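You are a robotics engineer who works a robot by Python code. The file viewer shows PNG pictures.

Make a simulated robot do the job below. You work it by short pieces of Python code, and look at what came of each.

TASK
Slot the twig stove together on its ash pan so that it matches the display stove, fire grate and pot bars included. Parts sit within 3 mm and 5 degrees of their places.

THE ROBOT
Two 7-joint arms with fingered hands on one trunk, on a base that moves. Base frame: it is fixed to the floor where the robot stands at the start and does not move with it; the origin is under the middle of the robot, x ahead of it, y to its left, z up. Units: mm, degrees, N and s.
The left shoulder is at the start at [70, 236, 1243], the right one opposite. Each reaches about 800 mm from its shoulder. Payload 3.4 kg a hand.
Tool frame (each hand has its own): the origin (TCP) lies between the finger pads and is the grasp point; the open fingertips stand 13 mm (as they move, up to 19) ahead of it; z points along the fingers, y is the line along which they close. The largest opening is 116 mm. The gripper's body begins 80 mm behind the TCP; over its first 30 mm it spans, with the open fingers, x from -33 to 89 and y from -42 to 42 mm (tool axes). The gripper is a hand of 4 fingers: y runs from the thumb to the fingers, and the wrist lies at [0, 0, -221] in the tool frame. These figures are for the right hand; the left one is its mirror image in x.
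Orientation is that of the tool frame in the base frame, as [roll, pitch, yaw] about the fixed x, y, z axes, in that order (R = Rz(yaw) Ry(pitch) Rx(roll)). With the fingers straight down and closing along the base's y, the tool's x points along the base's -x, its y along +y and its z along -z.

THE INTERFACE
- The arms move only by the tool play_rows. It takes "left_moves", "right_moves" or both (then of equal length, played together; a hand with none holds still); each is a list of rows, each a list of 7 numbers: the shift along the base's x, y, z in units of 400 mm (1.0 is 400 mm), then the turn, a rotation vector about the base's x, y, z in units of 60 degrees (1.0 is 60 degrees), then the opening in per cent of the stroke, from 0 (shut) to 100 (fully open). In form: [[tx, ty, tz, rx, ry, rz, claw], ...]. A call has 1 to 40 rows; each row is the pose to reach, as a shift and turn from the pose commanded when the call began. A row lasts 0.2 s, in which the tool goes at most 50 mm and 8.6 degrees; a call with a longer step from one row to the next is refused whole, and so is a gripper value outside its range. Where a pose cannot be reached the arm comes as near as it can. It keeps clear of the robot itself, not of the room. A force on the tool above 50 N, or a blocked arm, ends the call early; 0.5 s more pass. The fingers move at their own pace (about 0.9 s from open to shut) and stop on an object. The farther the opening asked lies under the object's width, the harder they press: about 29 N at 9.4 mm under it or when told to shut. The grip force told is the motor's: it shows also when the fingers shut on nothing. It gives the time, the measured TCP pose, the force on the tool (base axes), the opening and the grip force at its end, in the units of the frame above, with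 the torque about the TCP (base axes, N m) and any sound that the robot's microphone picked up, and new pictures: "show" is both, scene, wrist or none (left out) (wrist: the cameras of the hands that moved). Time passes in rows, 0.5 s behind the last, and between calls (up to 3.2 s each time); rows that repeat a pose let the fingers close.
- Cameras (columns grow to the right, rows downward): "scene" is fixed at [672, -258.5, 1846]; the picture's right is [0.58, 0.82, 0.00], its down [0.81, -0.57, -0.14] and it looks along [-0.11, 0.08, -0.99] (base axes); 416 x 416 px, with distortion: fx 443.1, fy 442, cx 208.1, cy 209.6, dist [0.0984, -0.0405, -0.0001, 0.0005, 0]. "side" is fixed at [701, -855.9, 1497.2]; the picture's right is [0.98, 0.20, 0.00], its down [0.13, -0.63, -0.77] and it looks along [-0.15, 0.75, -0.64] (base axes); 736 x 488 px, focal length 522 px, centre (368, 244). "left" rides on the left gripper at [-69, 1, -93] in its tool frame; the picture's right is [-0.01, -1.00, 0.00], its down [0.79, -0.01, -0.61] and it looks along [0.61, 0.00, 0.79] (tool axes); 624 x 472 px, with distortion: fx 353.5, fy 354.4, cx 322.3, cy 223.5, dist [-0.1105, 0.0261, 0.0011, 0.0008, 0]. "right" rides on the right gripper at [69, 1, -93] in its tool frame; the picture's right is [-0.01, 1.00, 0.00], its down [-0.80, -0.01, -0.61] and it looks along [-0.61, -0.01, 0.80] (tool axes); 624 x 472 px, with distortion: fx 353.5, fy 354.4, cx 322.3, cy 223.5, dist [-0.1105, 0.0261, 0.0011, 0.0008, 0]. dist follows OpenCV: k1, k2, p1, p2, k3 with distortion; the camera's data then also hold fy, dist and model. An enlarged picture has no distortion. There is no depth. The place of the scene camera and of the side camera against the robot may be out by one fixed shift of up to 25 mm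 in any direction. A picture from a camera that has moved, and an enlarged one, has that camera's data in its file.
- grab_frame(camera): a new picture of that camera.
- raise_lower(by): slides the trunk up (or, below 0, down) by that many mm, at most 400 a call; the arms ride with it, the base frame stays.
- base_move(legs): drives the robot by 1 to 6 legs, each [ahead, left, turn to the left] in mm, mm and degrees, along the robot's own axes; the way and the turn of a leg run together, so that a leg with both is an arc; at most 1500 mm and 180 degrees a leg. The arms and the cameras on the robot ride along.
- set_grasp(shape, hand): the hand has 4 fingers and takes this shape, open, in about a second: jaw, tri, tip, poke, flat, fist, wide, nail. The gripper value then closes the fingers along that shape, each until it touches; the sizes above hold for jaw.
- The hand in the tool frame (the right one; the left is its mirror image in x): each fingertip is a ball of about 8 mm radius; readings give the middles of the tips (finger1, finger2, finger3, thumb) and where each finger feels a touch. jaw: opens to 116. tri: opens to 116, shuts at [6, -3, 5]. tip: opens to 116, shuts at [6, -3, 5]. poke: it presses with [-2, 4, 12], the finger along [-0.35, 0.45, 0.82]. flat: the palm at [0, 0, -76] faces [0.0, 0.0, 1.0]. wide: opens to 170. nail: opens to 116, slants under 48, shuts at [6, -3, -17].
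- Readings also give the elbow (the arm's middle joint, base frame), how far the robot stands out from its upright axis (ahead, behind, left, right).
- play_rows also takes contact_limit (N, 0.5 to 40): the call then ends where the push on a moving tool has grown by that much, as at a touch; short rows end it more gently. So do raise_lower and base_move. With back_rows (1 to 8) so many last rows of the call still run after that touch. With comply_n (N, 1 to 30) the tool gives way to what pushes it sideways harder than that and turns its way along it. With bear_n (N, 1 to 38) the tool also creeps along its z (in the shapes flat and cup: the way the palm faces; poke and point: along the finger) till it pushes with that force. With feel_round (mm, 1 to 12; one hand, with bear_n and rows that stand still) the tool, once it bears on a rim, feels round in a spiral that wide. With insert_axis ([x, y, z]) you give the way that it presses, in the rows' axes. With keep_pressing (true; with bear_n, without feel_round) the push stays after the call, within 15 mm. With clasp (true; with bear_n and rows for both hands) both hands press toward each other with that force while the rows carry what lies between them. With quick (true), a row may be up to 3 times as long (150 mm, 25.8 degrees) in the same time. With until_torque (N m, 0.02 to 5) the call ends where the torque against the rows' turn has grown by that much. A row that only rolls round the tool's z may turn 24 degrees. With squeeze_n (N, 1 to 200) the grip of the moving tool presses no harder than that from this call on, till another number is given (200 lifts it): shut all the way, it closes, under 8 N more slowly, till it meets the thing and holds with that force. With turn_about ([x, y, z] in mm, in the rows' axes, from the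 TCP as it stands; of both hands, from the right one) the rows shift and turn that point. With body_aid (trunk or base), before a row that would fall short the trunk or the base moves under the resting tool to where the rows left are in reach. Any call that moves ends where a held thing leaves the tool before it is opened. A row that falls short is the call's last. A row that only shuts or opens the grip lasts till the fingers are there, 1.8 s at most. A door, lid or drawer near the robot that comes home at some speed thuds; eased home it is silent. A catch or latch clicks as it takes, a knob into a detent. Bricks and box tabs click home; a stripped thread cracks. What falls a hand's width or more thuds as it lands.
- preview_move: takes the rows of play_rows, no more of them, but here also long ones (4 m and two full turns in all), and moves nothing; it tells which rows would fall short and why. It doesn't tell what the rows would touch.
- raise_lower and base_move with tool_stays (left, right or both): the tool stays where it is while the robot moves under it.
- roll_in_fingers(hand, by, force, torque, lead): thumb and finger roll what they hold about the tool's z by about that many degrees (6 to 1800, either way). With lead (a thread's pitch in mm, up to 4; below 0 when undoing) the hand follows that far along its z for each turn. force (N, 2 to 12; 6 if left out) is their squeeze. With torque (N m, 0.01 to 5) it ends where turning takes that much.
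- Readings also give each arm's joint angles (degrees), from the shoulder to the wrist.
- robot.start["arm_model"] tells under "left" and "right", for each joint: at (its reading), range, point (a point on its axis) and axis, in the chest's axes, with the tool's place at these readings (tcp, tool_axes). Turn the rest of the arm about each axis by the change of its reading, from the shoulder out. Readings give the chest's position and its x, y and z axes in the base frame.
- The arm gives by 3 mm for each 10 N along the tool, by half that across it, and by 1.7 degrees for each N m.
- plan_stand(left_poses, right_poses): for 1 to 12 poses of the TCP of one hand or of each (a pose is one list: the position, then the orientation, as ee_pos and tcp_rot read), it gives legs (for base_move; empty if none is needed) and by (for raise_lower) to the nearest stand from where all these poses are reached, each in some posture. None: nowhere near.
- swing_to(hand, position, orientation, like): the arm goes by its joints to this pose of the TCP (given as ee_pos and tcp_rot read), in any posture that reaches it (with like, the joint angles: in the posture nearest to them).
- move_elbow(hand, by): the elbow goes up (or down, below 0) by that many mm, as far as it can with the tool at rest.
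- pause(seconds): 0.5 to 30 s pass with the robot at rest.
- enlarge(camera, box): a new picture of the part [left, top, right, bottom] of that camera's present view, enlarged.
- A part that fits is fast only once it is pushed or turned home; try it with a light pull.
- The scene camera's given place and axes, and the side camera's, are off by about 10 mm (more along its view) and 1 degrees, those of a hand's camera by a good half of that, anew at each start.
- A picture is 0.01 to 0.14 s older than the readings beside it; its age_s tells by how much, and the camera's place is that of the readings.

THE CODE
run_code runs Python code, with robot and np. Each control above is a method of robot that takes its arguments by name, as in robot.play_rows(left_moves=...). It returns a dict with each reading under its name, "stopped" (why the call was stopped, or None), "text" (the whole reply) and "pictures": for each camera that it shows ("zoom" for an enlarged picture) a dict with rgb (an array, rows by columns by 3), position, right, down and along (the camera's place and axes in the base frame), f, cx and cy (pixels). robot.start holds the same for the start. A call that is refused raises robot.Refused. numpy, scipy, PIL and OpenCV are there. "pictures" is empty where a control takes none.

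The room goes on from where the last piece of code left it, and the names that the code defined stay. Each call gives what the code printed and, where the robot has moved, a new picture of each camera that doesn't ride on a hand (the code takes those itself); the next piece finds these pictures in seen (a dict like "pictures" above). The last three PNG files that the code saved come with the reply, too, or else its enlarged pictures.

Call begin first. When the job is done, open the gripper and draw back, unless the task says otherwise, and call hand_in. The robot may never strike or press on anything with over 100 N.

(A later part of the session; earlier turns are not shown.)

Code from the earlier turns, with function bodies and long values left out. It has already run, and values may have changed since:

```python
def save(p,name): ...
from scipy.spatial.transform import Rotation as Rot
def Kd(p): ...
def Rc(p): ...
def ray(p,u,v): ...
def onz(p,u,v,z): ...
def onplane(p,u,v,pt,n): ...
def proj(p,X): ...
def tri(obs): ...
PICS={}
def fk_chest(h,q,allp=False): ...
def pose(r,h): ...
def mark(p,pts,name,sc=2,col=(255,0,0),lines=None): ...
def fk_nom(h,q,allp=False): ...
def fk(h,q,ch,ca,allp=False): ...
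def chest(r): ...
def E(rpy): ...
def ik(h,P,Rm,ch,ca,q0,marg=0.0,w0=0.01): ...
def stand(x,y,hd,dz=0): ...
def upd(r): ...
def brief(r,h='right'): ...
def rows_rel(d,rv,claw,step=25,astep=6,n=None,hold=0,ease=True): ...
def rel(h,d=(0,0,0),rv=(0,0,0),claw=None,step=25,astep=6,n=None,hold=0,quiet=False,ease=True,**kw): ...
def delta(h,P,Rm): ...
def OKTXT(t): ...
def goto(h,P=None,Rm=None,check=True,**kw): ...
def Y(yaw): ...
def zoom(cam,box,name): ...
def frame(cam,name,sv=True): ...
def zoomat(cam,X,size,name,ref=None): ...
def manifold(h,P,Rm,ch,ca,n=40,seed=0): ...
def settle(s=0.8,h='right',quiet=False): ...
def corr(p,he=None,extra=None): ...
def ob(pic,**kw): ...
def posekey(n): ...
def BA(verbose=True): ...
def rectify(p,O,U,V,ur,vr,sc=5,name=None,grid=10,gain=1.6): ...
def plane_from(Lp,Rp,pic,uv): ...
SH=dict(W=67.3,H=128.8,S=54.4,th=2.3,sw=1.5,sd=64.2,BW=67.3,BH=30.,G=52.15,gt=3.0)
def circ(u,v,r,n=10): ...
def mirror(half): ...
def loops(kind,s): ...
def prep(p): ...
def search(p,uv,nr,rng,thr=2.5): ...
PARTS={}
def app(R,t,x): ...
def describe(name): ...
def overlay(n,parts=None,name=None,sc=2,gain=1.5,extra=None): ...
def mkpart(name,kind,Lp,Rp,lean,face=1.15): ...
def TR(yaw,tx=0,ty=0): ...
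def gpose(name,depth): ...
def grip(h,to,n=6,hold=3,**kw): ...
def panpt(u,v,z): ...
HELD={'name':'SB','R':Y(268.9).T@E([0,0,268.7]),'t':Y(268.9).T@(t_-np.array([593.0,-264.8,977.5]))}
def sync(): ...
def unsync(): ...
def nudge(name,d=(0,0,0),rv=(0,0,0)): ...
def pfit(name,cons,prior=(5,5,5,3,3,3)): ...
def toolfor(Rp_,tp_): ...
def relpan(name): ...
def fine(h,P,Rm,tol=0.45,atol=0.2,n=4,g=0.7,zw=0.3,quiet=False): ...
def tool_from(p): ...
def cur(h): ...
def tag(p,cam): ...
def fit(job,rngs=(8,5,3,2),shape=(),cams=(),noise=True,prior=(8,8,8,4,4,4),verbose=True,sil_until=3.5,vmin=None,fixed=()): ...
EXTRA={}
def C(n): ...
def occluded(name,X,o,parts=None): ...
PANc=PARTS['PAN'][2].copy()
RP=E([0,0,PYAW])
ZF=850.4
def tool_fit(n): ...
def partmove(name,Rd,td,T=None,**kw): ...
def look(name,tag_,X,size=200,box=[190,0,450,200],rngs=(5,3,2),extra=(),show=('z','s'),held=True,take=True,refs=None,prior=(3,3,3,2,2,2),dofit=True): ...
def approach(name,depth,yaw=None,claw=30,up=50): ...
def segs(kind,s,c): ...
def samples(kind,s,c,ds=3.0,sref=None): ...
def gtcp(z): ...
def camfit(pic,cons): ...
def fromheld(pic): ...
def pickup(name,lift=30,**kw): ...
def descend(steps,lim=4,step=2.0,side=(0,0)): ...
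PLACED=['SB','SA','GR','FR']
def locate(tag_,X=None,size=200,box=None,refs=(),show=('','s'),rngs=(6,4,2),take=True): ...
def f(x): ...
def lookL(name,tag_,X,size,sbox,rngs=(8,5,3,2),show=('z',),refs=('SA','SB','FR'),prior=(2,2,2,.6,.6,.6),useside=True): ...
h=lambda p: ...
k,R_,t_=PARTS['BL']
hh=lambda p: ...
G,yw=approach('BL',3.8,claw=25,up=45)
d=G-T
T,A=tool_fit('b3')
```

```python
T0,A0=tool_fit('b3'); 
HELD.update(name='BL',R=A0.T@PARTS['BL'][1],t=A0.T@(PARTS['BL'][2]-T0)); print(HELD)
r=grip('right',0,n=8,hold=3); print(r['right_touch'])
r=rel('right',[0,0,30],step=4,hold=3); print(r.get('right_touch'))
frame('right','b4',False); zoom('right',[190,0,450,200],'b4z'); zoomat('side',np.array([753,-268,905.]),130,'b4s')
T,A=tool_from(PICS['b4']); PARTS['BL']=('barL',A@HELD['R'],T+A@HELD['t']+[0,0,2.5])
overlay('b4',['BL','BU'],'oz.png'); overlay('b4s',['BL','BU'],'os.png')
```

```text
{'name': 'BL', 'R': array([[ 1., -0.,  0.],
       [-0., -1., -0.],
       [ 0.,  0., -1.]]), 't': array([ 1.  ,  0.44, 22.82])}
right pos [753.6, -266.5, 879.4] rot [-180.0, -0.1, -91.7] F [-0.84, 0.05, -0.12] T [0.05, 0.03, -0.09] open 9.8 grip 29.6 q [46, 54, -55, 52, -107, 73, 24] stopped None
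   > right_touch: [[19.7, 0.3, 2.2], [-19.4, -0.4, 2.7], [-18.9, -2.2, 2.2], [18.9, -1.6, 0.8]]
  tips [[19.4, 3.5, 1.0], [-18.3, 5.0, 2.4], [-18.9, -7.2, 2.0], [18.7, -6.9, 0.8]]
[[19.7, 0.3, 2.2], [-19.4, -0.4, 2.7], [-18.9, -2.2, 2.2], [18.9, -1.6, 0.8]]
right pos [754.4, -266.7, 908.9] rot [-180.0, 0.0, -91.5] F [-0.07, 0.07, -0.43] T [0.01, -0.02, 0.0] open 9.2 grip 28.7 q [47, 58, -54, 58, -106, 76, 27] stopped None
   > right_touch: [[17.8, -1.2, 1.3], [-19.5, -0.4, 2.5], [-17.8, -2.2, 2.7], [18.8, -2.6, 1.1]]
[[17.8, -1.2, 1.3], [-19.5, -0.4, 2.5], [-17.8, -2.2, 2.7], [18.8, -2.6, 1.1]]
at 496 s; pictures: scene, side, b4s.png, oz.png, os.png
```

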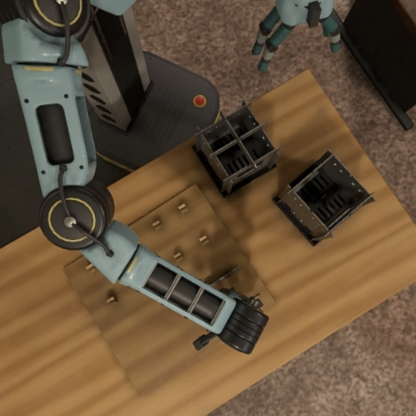

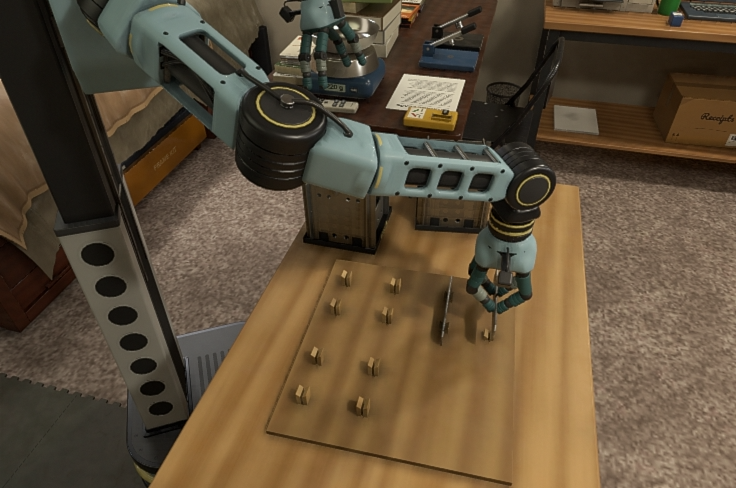

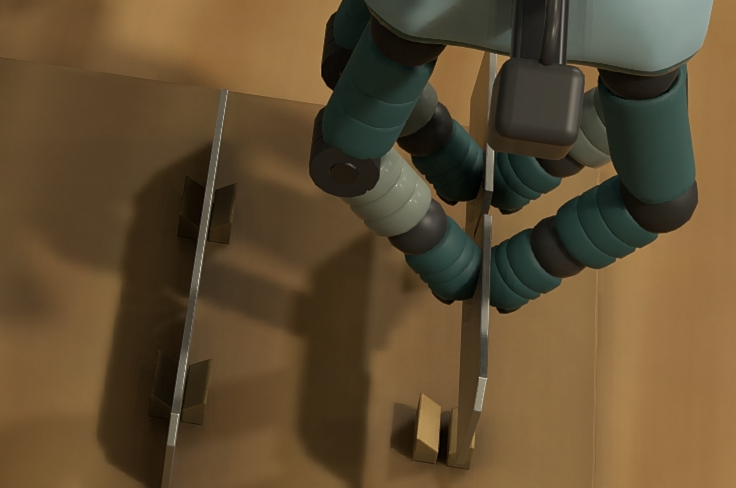

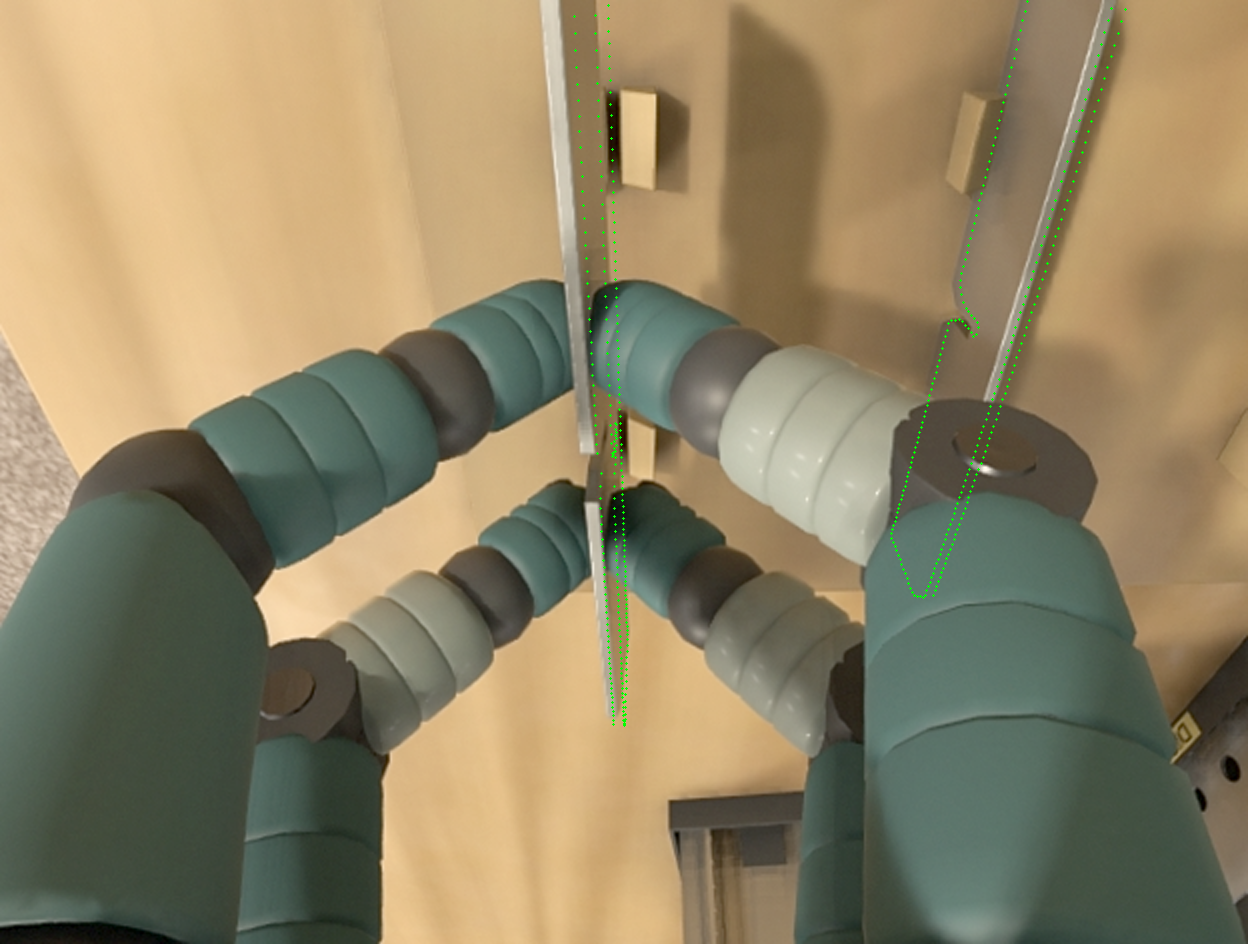

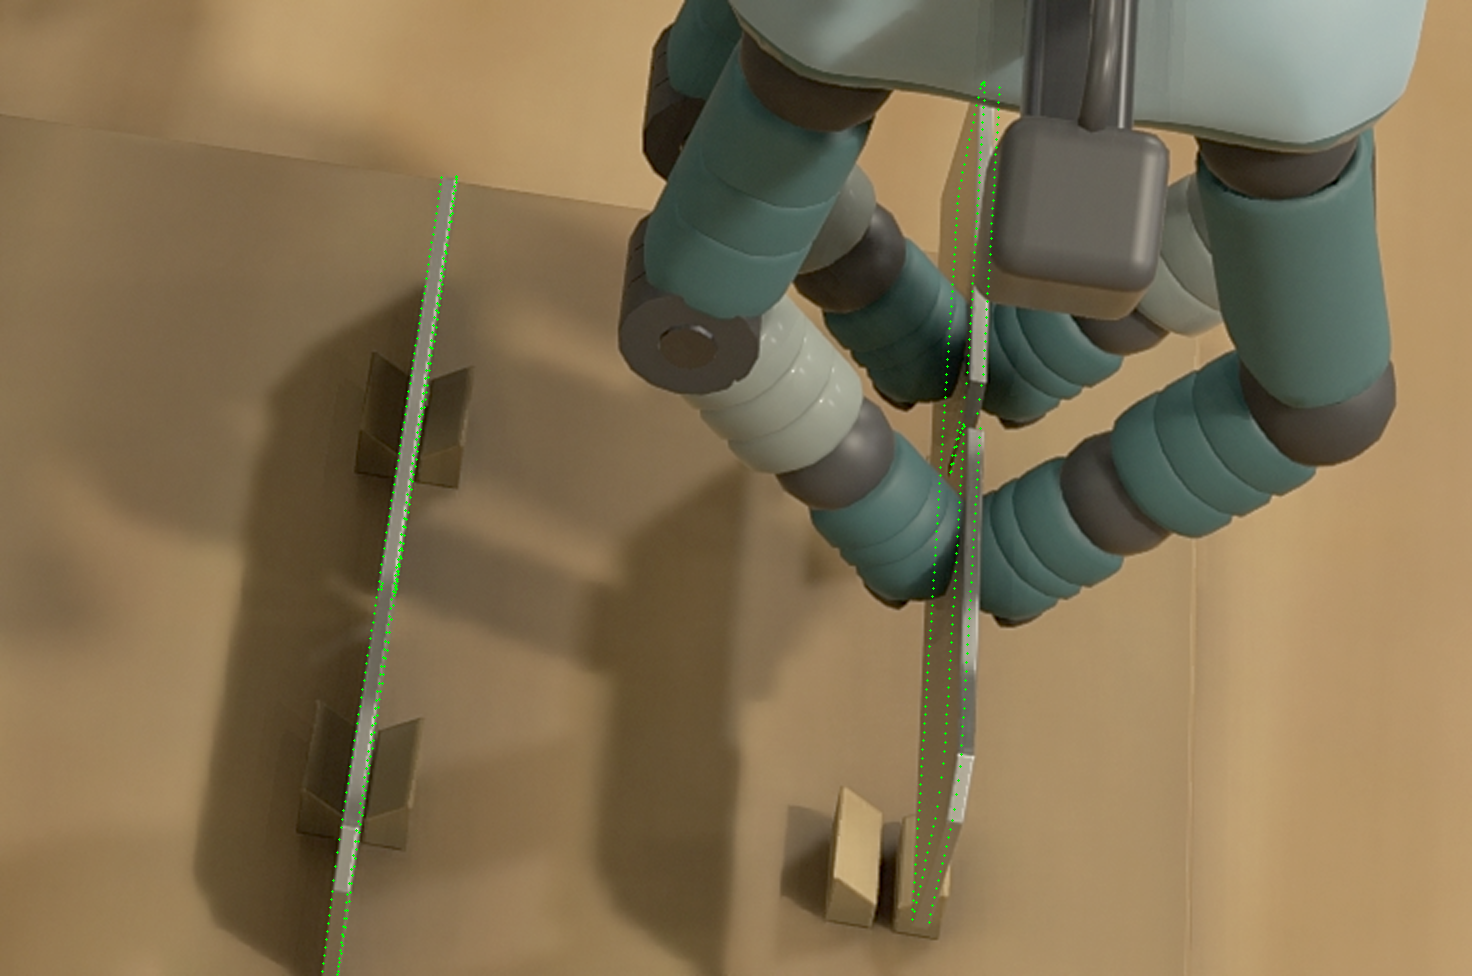

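```python
k,R_,t_=PARTS['BL']
PARTS['BL']=(k,Rot.from_rotvec(np.radians([0,6,0])).as_matrix()@R_,t_+[-1.0,0,0])
fit({'BL':['b4','b4z','b4s'],'BU':['b4']},rngs=(8,5,3,2),fixed=['BU'],prior=(3,3,3,3,6,3))
T,A=tool_fit('b4'); k,R_,t_=PARTS['BL']; HELD['R']=A.T@R_; HELD['t']=A.T@(t_-T); print(HELD)
overlay('b4',['BL','BU'],'oz.png'); overlay('b4s',['BL','BU'],'os.png')
```

```text
BL bottom [ 753.27 -271.63  889.62] top [ 754.99 -270.58  915.31] yaw -90.75 lean(to +n) 3.78 roll(u up) 2.39
     BL sd [0.3  1.68 1.87 0.56 0.21 0.07] [('b4', 60, 0.35), ('b4z', 16, 0.11), ('b4s', 103, 0.2)]
     BU sd [0.01 0.01 0.01 0.01 0.01 0.01] [('b4', 66, 0.33)]
{'name': 'BL', 'R': array([[ 1.  , -0.01, -0.04],
       [-0.01, -1.  , -0.06],
       [-0.04,  0.06, -1.  ]]), 't': array([ 4.59,  1.24, 22.49])}
at 496 s; pictures: oz.png, os.png
```

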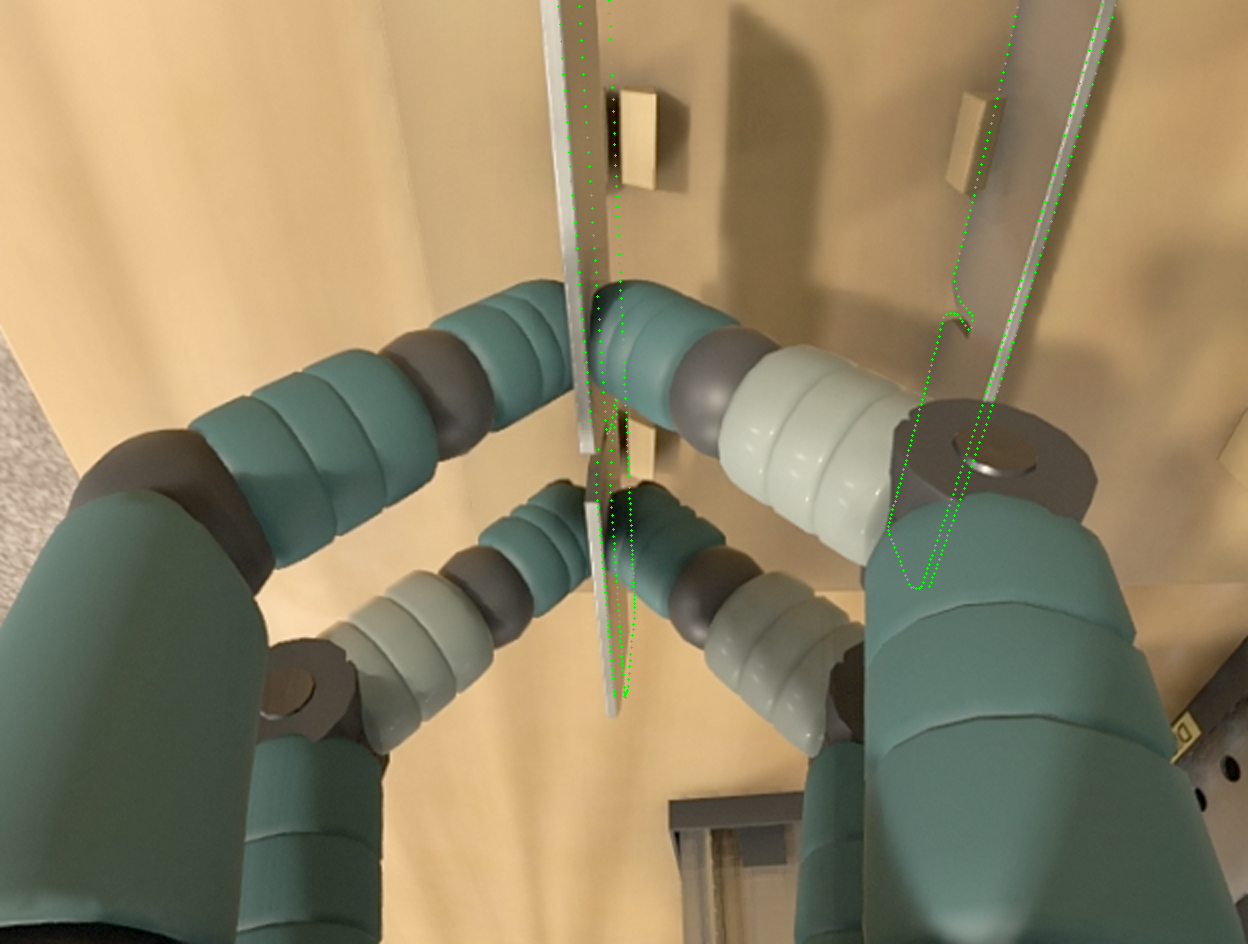

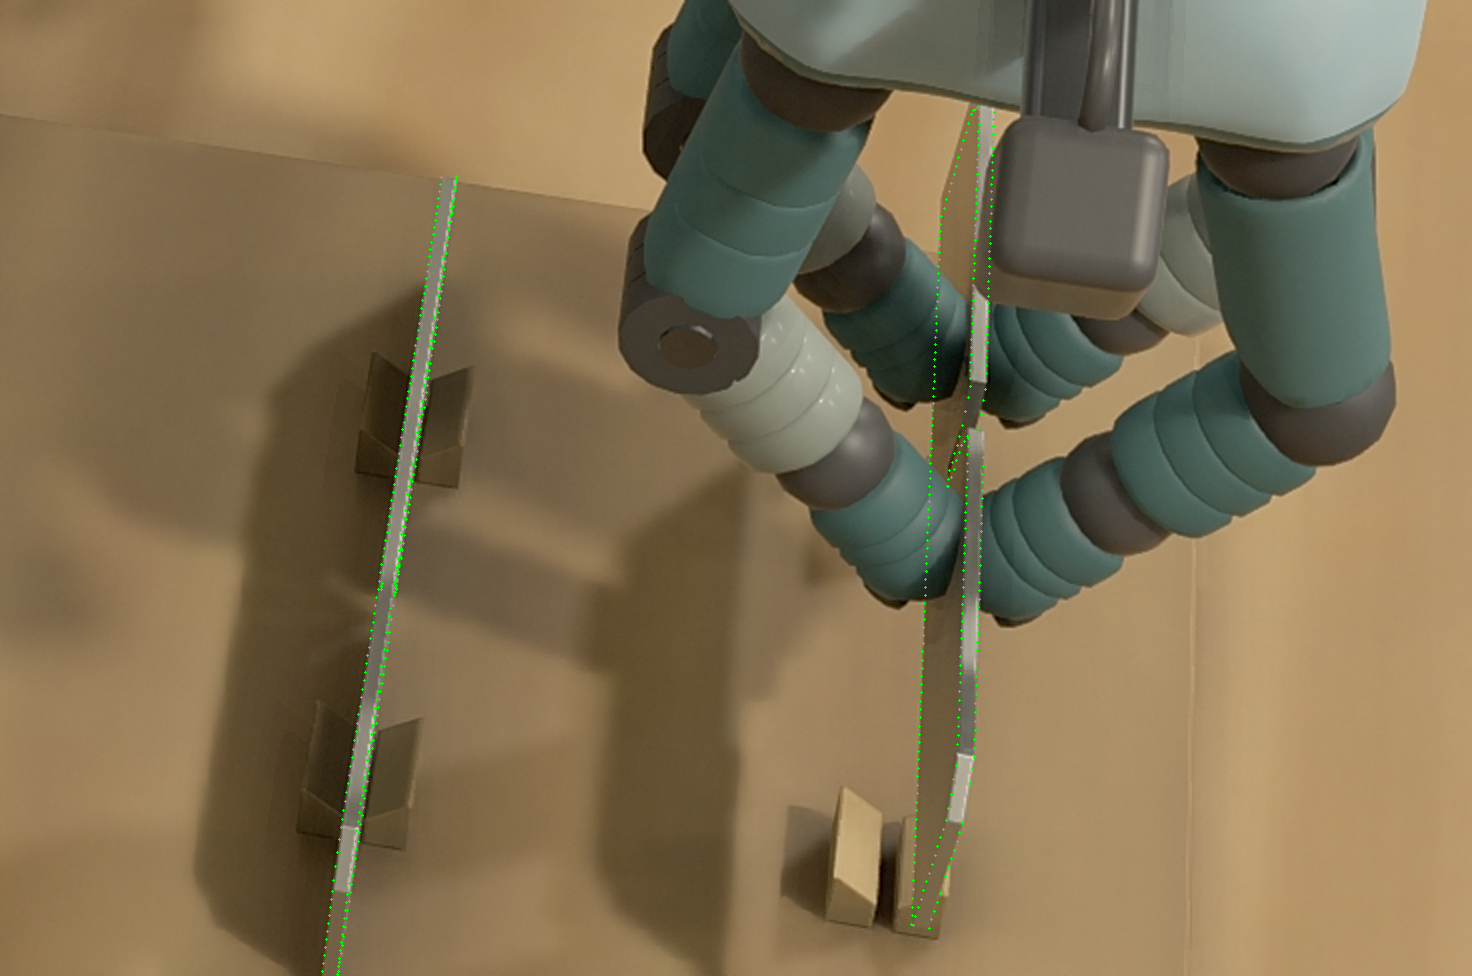

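```python
def orth(M):
    U,S,Vt=np.linalg.svd(np.array(M,float)); return U@Vt
HELD['R']=orth([[1,-.015,0],[-.015,-1,-.05],[0,.05,-1]]); HELD['t']=np.array([1,-0.6,20.])
EXTRA.pop(posekey('b4'),None)
fit({'BU':['b4']},rngs=(6,4,2),fixed=['BU'],verbose=False); print(EXTRA[posekey('b4')])
T,A=tool_fit('b4'); PARTS['BL']=('barL',A@HELD['R'],T+A@HELD['t'])
fit({'BL':['b4','b4z'],'BU':['b4']},rngs=(3,2),fixed=['BU'],prior=(1,1,1,1,3,1))
T,A=tool_fit('b4'); k,R_,t_=PARTS['BL']; HELD['R']=A.T@R_; HELD['t']=A.T@(t_-T); print(HELD)
overlay('b4',['BL','BU'],'oz.png'); overlay('b4s',['BL','BU'],'os.png')
```

```text
[ 0.99  0.12 -0.54 -0.01 -0.14 -0.03]
BL bottom [ 755.31 -269.07  889.97] top [ 755.76 -268.96  915.74] yaw -91.07 lean(to +n) 0.99 roll(u up) 0.26
     BL sd [0.37 0.94 0.94 0.92 0.29 0.16] [('b4', 77, 1.06), ('b4z', 23, 1.21)]
     BU sd [0.01 0.01 0.01 0.01 0.01 0.01] [('b4', 37, 0.1)]
{'name': 'BL', 'R': array([[ 1.  , -0.01, -0.  ],
       [-0.01, -1.  , -0.02],
       [-0.  ,  0.02, -1.  ]]), 't': array([ 1.87,  0.01, 20.2 ])}
at 496 s; pictures: oz.png, os.png
```

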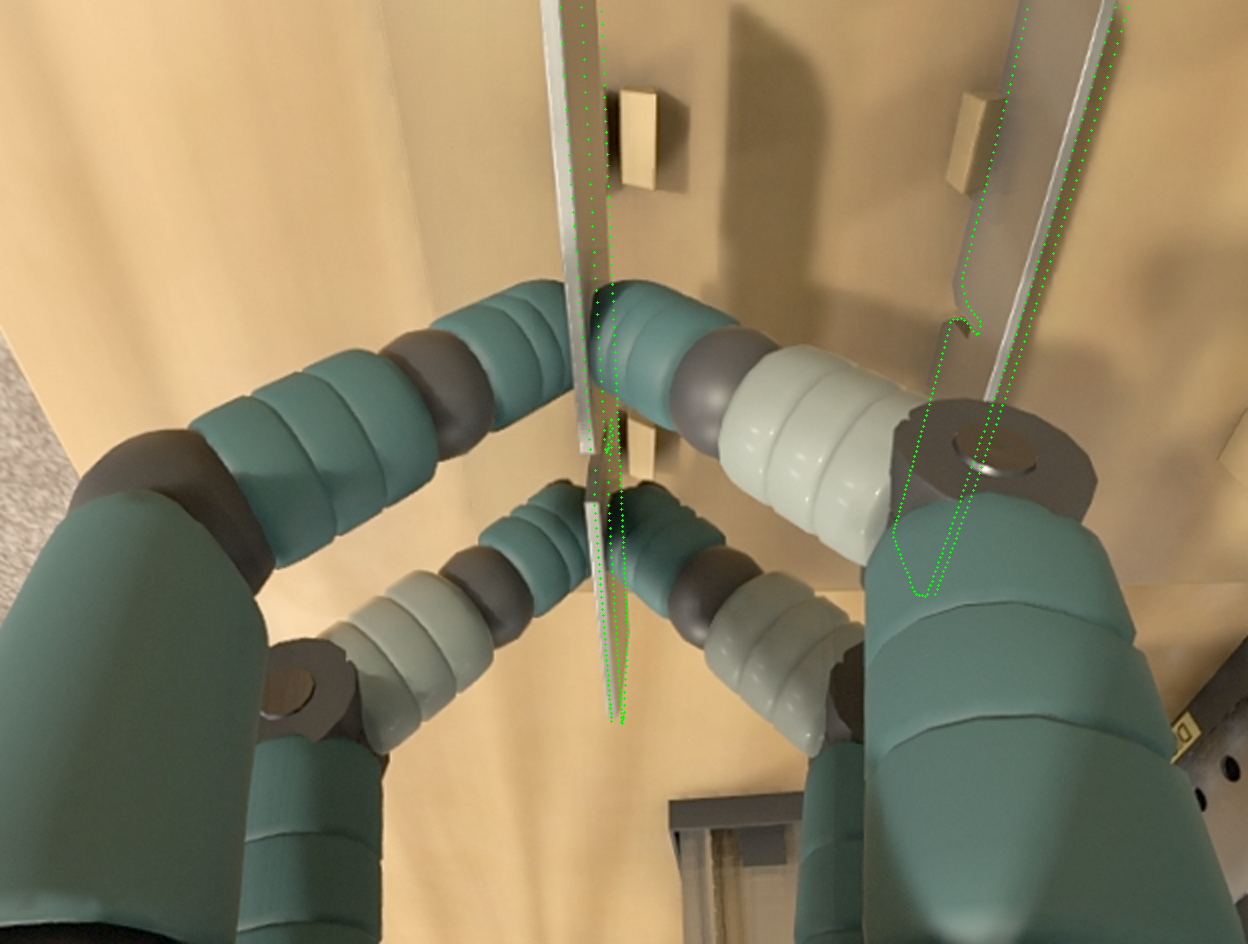

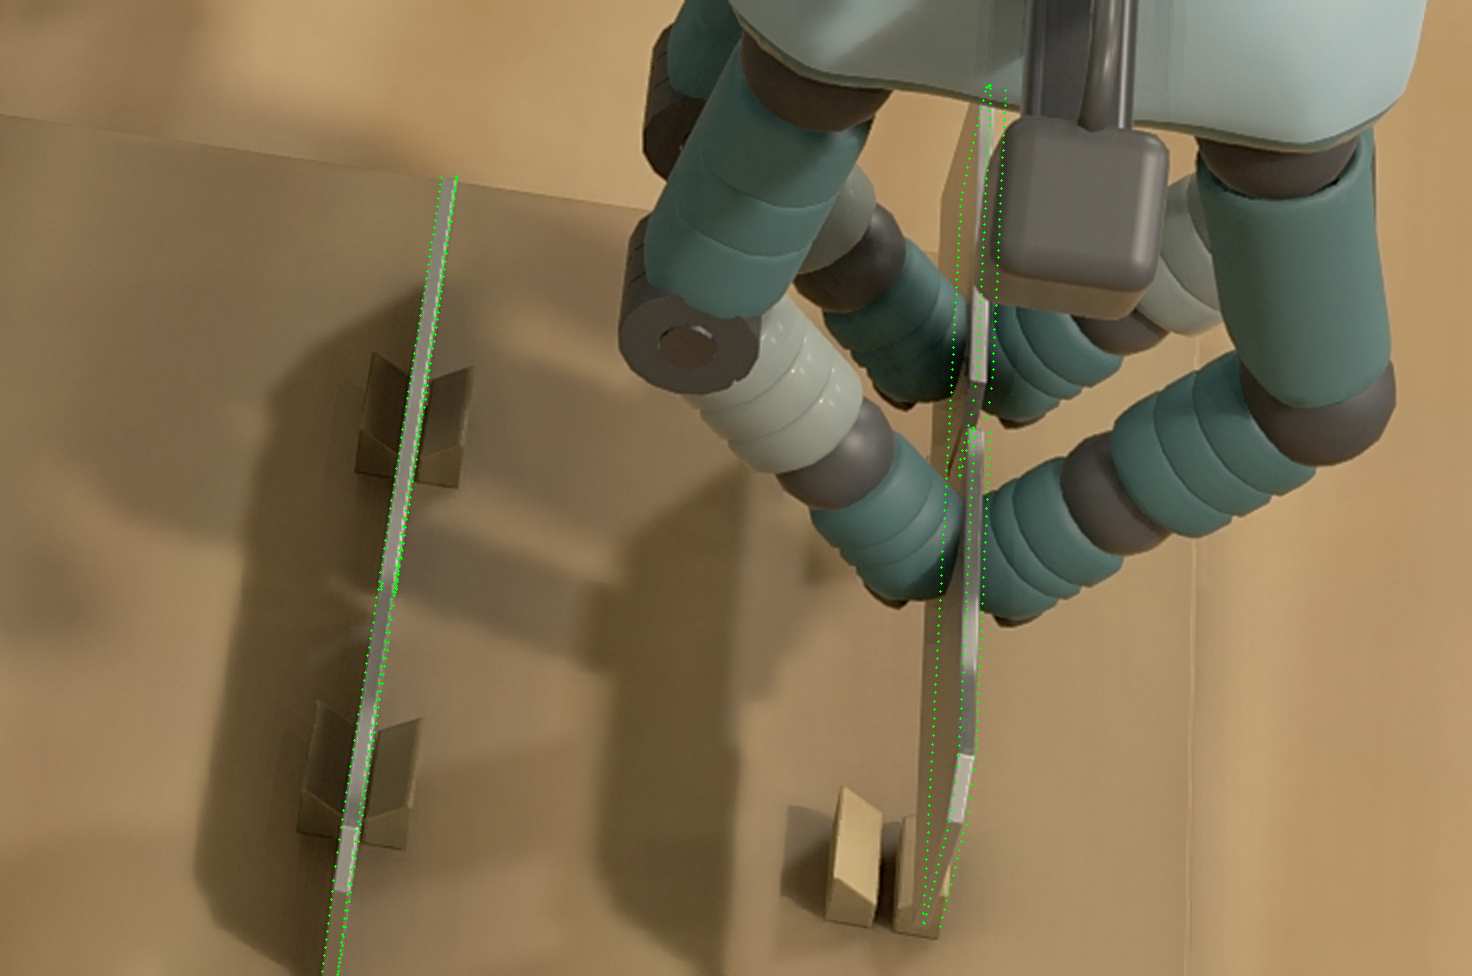

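```python
HELD['R']=orth([[1,-.012,0],[-.012,-1,-.065],[0,.065,-1]]); HELD['t']=np.array([1,-0.7,20.3])
T,A=tool_fit('b4'); PARTS['BL']=('barL',A@HELD['R'],T+A@HELD['t']); overlay('b4',['BL'],'oz.png')
Rbl=RP@E([0,0,-90]); tbl=panpt(-0.7,-0.2,ZF+120.8)
Tt,At=toolfor(Rbl,tbl+[0,0,35]); print(Tt)
goto('right',[753,-262,1050],None,step=20,hold=1,quiet=True)
goto('right',Tt+[0,0,25],At,step=22,hold=1,quiet=True)
goto('right',Tt,At,step=8,hold=3)
frame('right','b5',False); T,A=tool_from(PICS['b5']); PARTS['BL']=('barL',A@HELD['R'],T+A@HELD['t']); relpan('BL')
zoomat('left',panpt(0,0,ZF+140),150,'b5z'); zoom('side',[400,95,500,190],'b5s')
overlay('b5z',PLACED+['BL'],'o1.png'); overlay('b5s',PLACED+['BL'],'os.png')
```

```text
[ 664.85   27.34 1026.41]
right pos [664.6, 26.4, 1024.9] rot [-176.6, -0.2, -85.2] F [-0.12, 0.13, -0.84] T [0.02, -0.04, 0.01] open 9.5 grip 28.7 q [65, 34, -61, 79, -117, 96, 62] stopped None
   > right_touch: [[17.9, -1.4, 0.8], [-18.5, -0.1, 2.0], [-18.1, -1.7, 1.4], [19.1, -3.4, 0.8]]
BL in pan: bottom [ -1.12  -0.95 154.32] top [ -0.98  -0.83 180.09] yaw -89.90 up [0.31 0.26]
at 505 s; pictures: scene, side, b5s.png, o1.png, os.png
```

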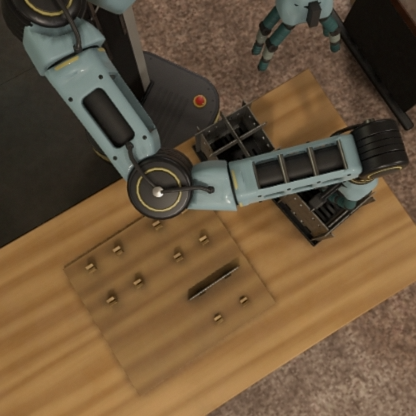

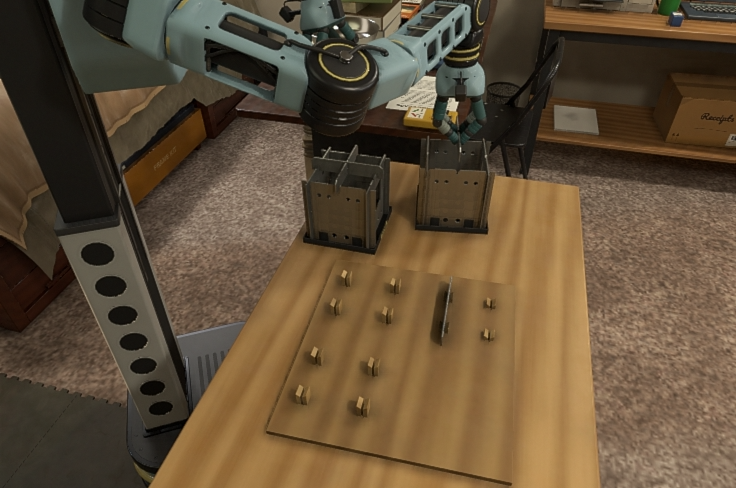

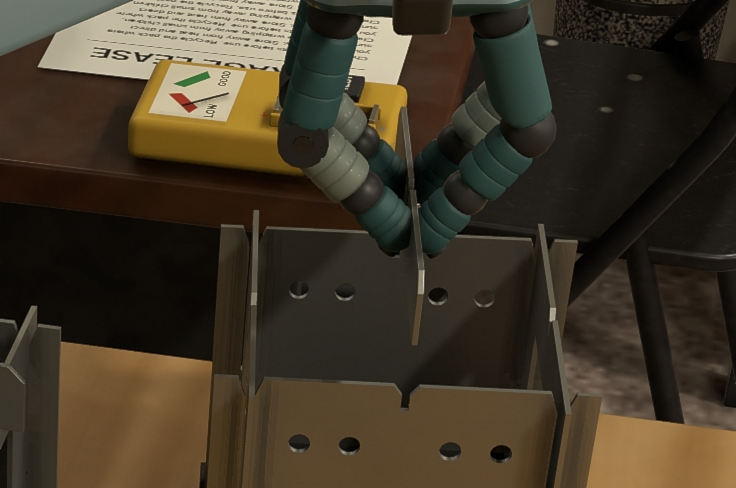

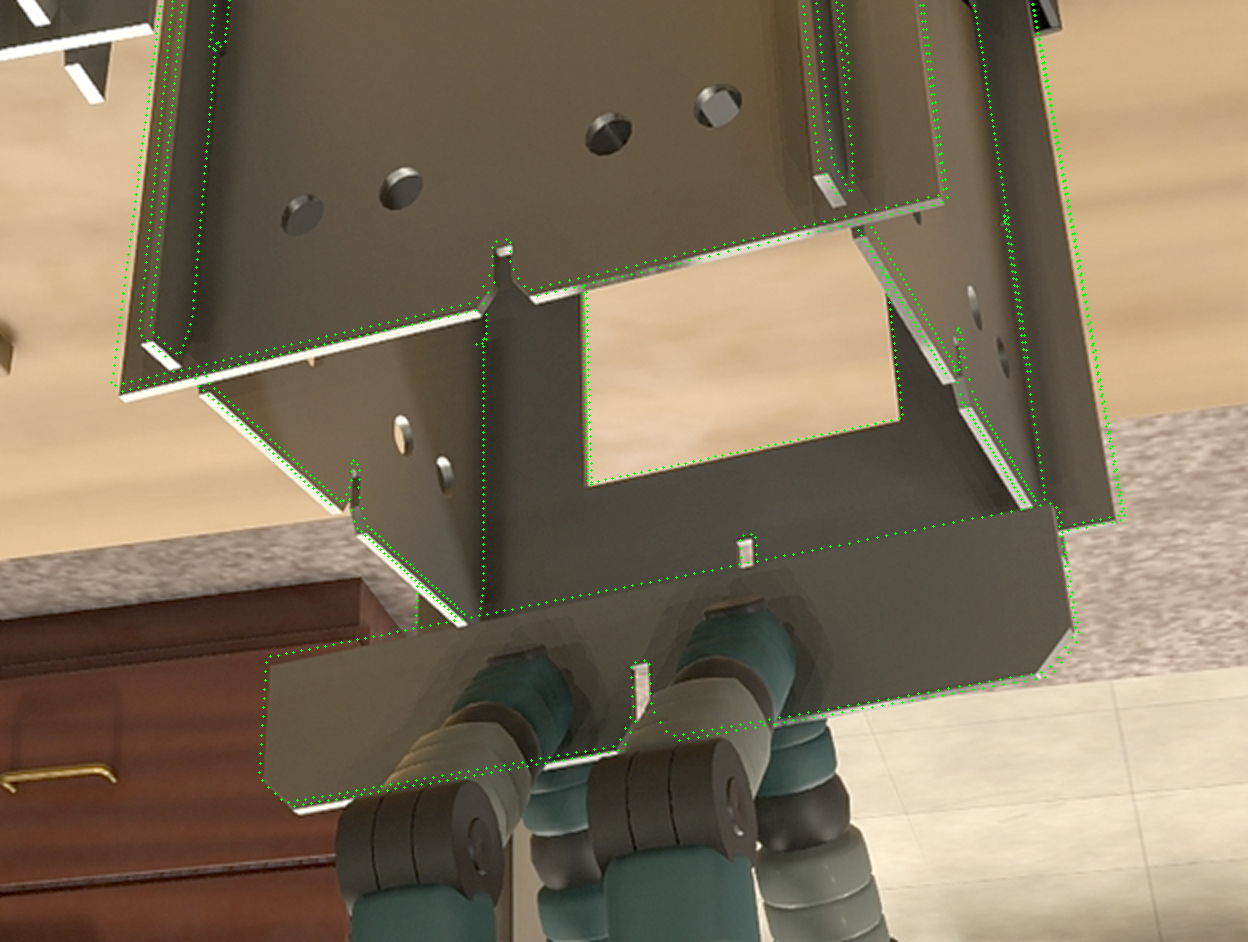

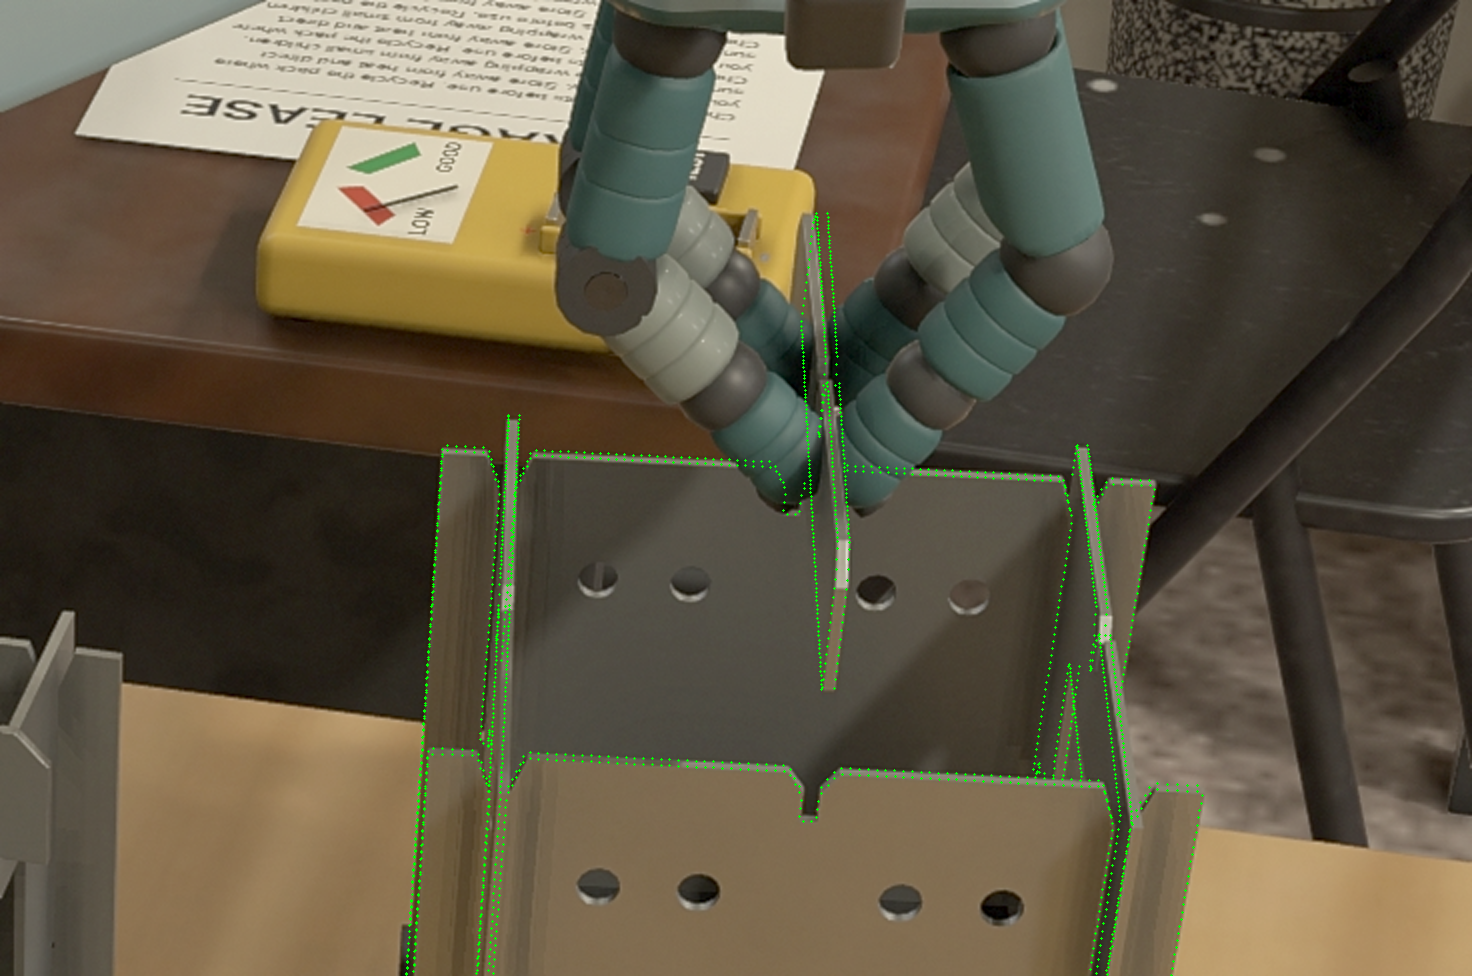

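```python
REF=('SA','SB','FR','BK')
fit({'BL':['b5z','b5s'],**{k:['b5z'] for k in REF}},rngs=(5,3,2),fixed=list(REF),prior=(2,2,2,1.5,1.5,1.5),verbose=False); print(EXTRA[posekey('b5z')]); relpan('BL')
r=partmove('BL',Rbl,tbl+[0,0,14],step=4,contact_limit=3,hold=3)
lookL('BL','b6',panpt(0,0,ZF+135),140,[405,105,500,190],rngs=(6,4,2),show=('z','s'),refs=REF,prior=(2,2,2,1,1,1))
```

```text
[ 0.28 -0.58 -0.87 -0.05 -0.06  0.01]
BL in pan: bottom [ -0.74  -0.5  154.36] top [ -1.06  -0.1  180.12] yaw -89.93 up [-0.71  0.89]
move [  0.29   0.02 -19.51] [ 0.82  0.79 -0.07]
right pos [665.3, 28.2, 1006.2] rot [-177.3, 0.5, -85.2] F [0.12, -0.07, -1.03] T [0.03, 0.0, 0.02] open 9.5 grip 28.8 q [63, 34, -61, 77, -117, 94, 62] stopped None
   > right_touch: [[17.2, -1.8, 1.0], [-19.0, -0.4, 2.1], [-18.0, -2.4, 2.0], [19.2, -3.2, 1.3]]
corr [ 0.23 -0.36 -0.23 -0.06 -0.08  0.11]
BL in pan: bottom [ -0.46  -0.12 134.39] top [ -1.02   0.19 160.15] yaw -90.10 up [-1.25  0.69]
at 507 s; pictures: scene, side, b6s.png, oz.png, os.png
```

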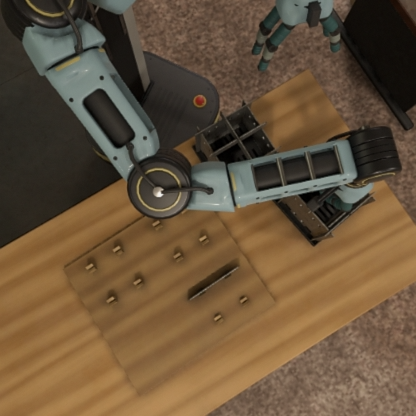

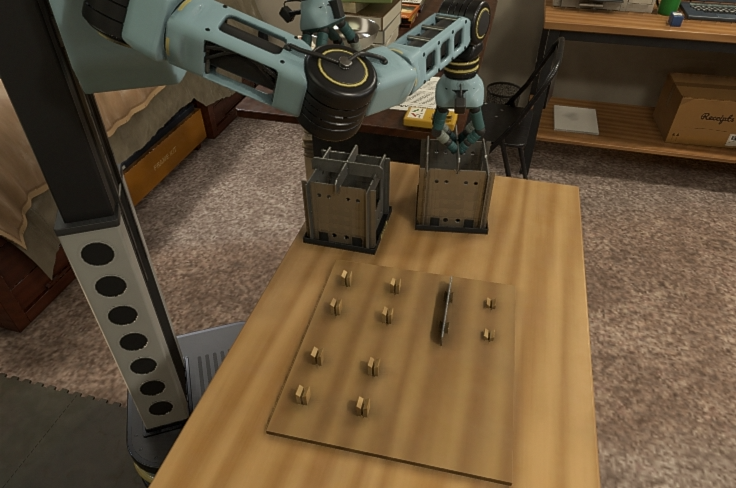

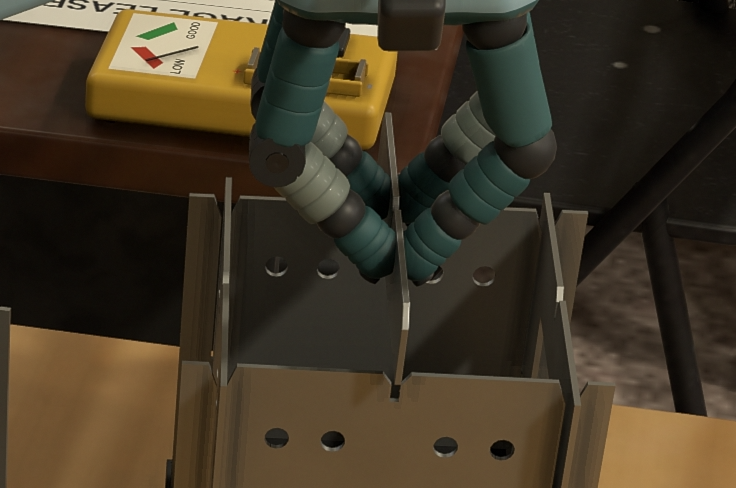

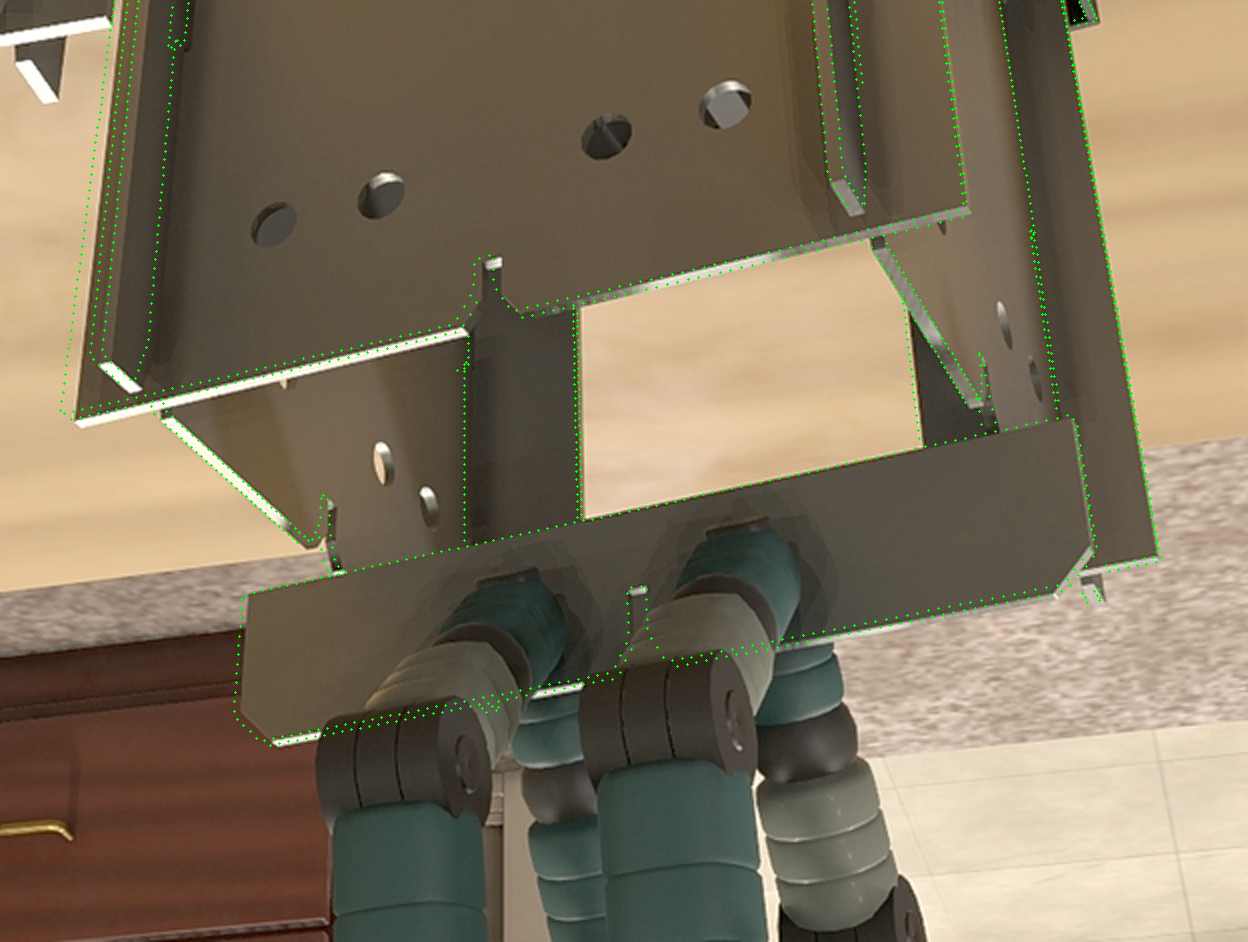

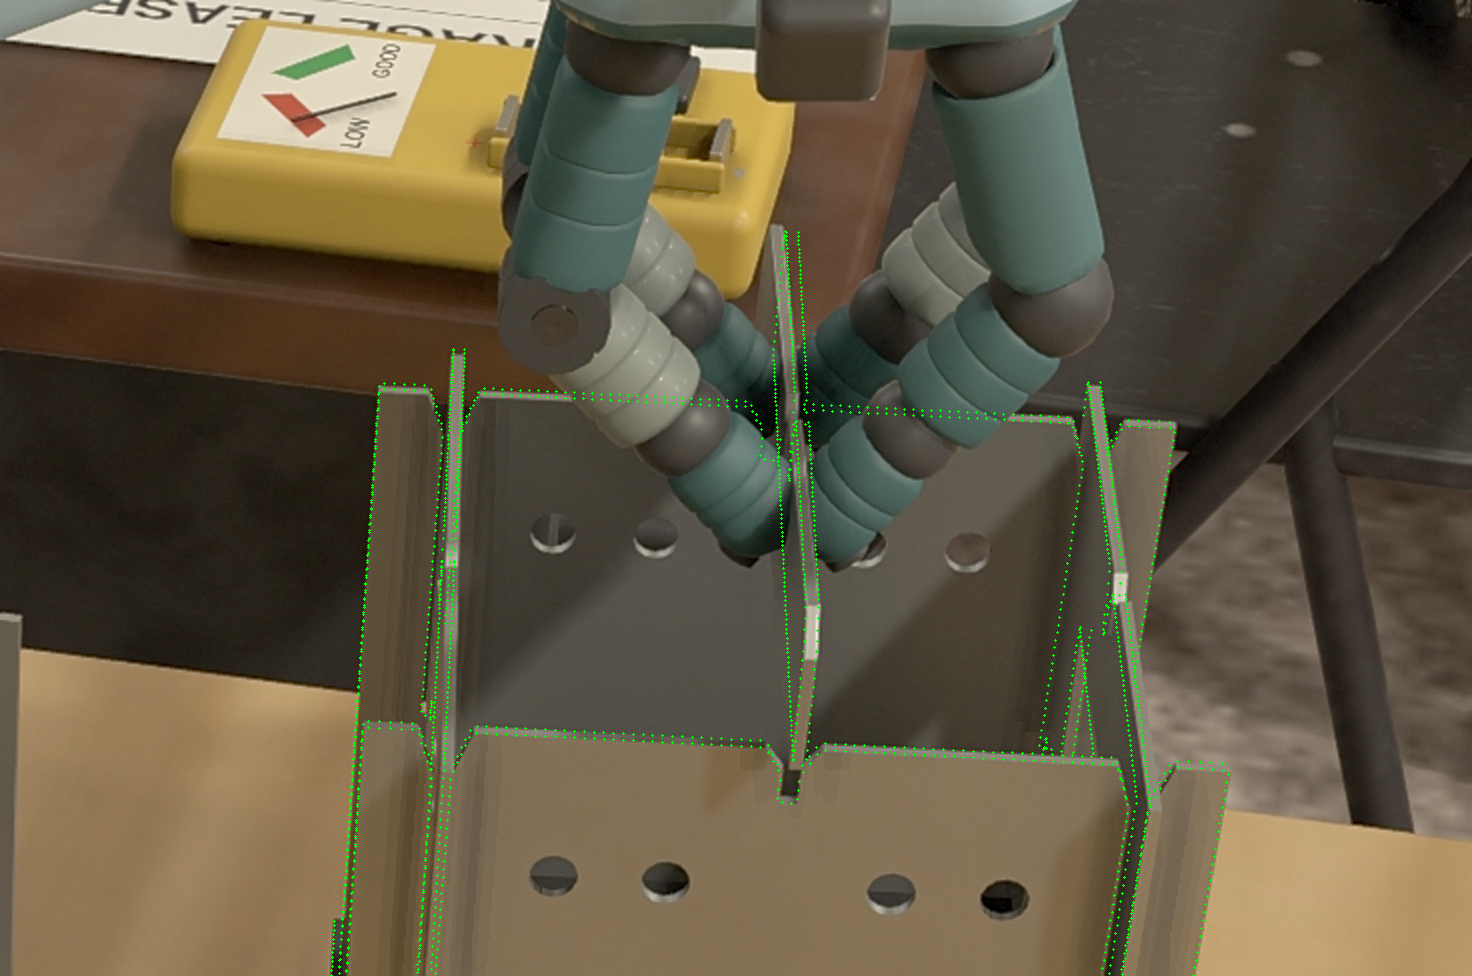

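```python
k,R_,t_=PARTS['BL']; PARTS['BL']=(k,E([0,0,1.0])@R_,t_+RP@np.array([-1.15,0,0]))
fit({'BL':['b6z','b6s'],**{k:['b6z'] for k in REF}},rngs=(3,2),fixed=list(REF),prior=(2,2,2,1.5,1.5,1.5),verbose=False); print(EXTRA[posekey('b6z')]); relpan('BL')
k,R_,t_=PARTS['BL']
for s in (1,-1):
    X=t_+R_[:,0]*54.7*s; print('bar bottom at wall',((X-PANc)@RP)[:2],X[2]-ZF)
for w in ('SA','SB'):
    k,R_,t_=PARTS[w]; X=t_+R_[:,2]*(SH['H']-10); print(w,'notch',((X-PANc)@RP)[:2],X[2]-ZF)
overlay('b6s',PLACED+['BL'],'os.png'); overlay('b6z',PLACED+['BL'],'oz.png')
frame('right','b6r',True)
```

```text
[ 0.29 -0.36 -0.46 -0.08 -0.06  0.07]
BL in pan: bottom [ -2.07   0.61 135.08] top [ -2.42   0.67 160.85] yaw -88.78 up [-0.79  0.14]
bar bottom at wall [ -0.9  -54.08] 135.23479377395654
bar bottom at wall [-3.23 55.29] 134.93127959311812
SA notch [ -0.76 -54.84] 120.41097819851916
SB notch [-1.16 54.54] 120.69890844897827
at 507 s; pictures: os.png, oz.png, b6r.png
```

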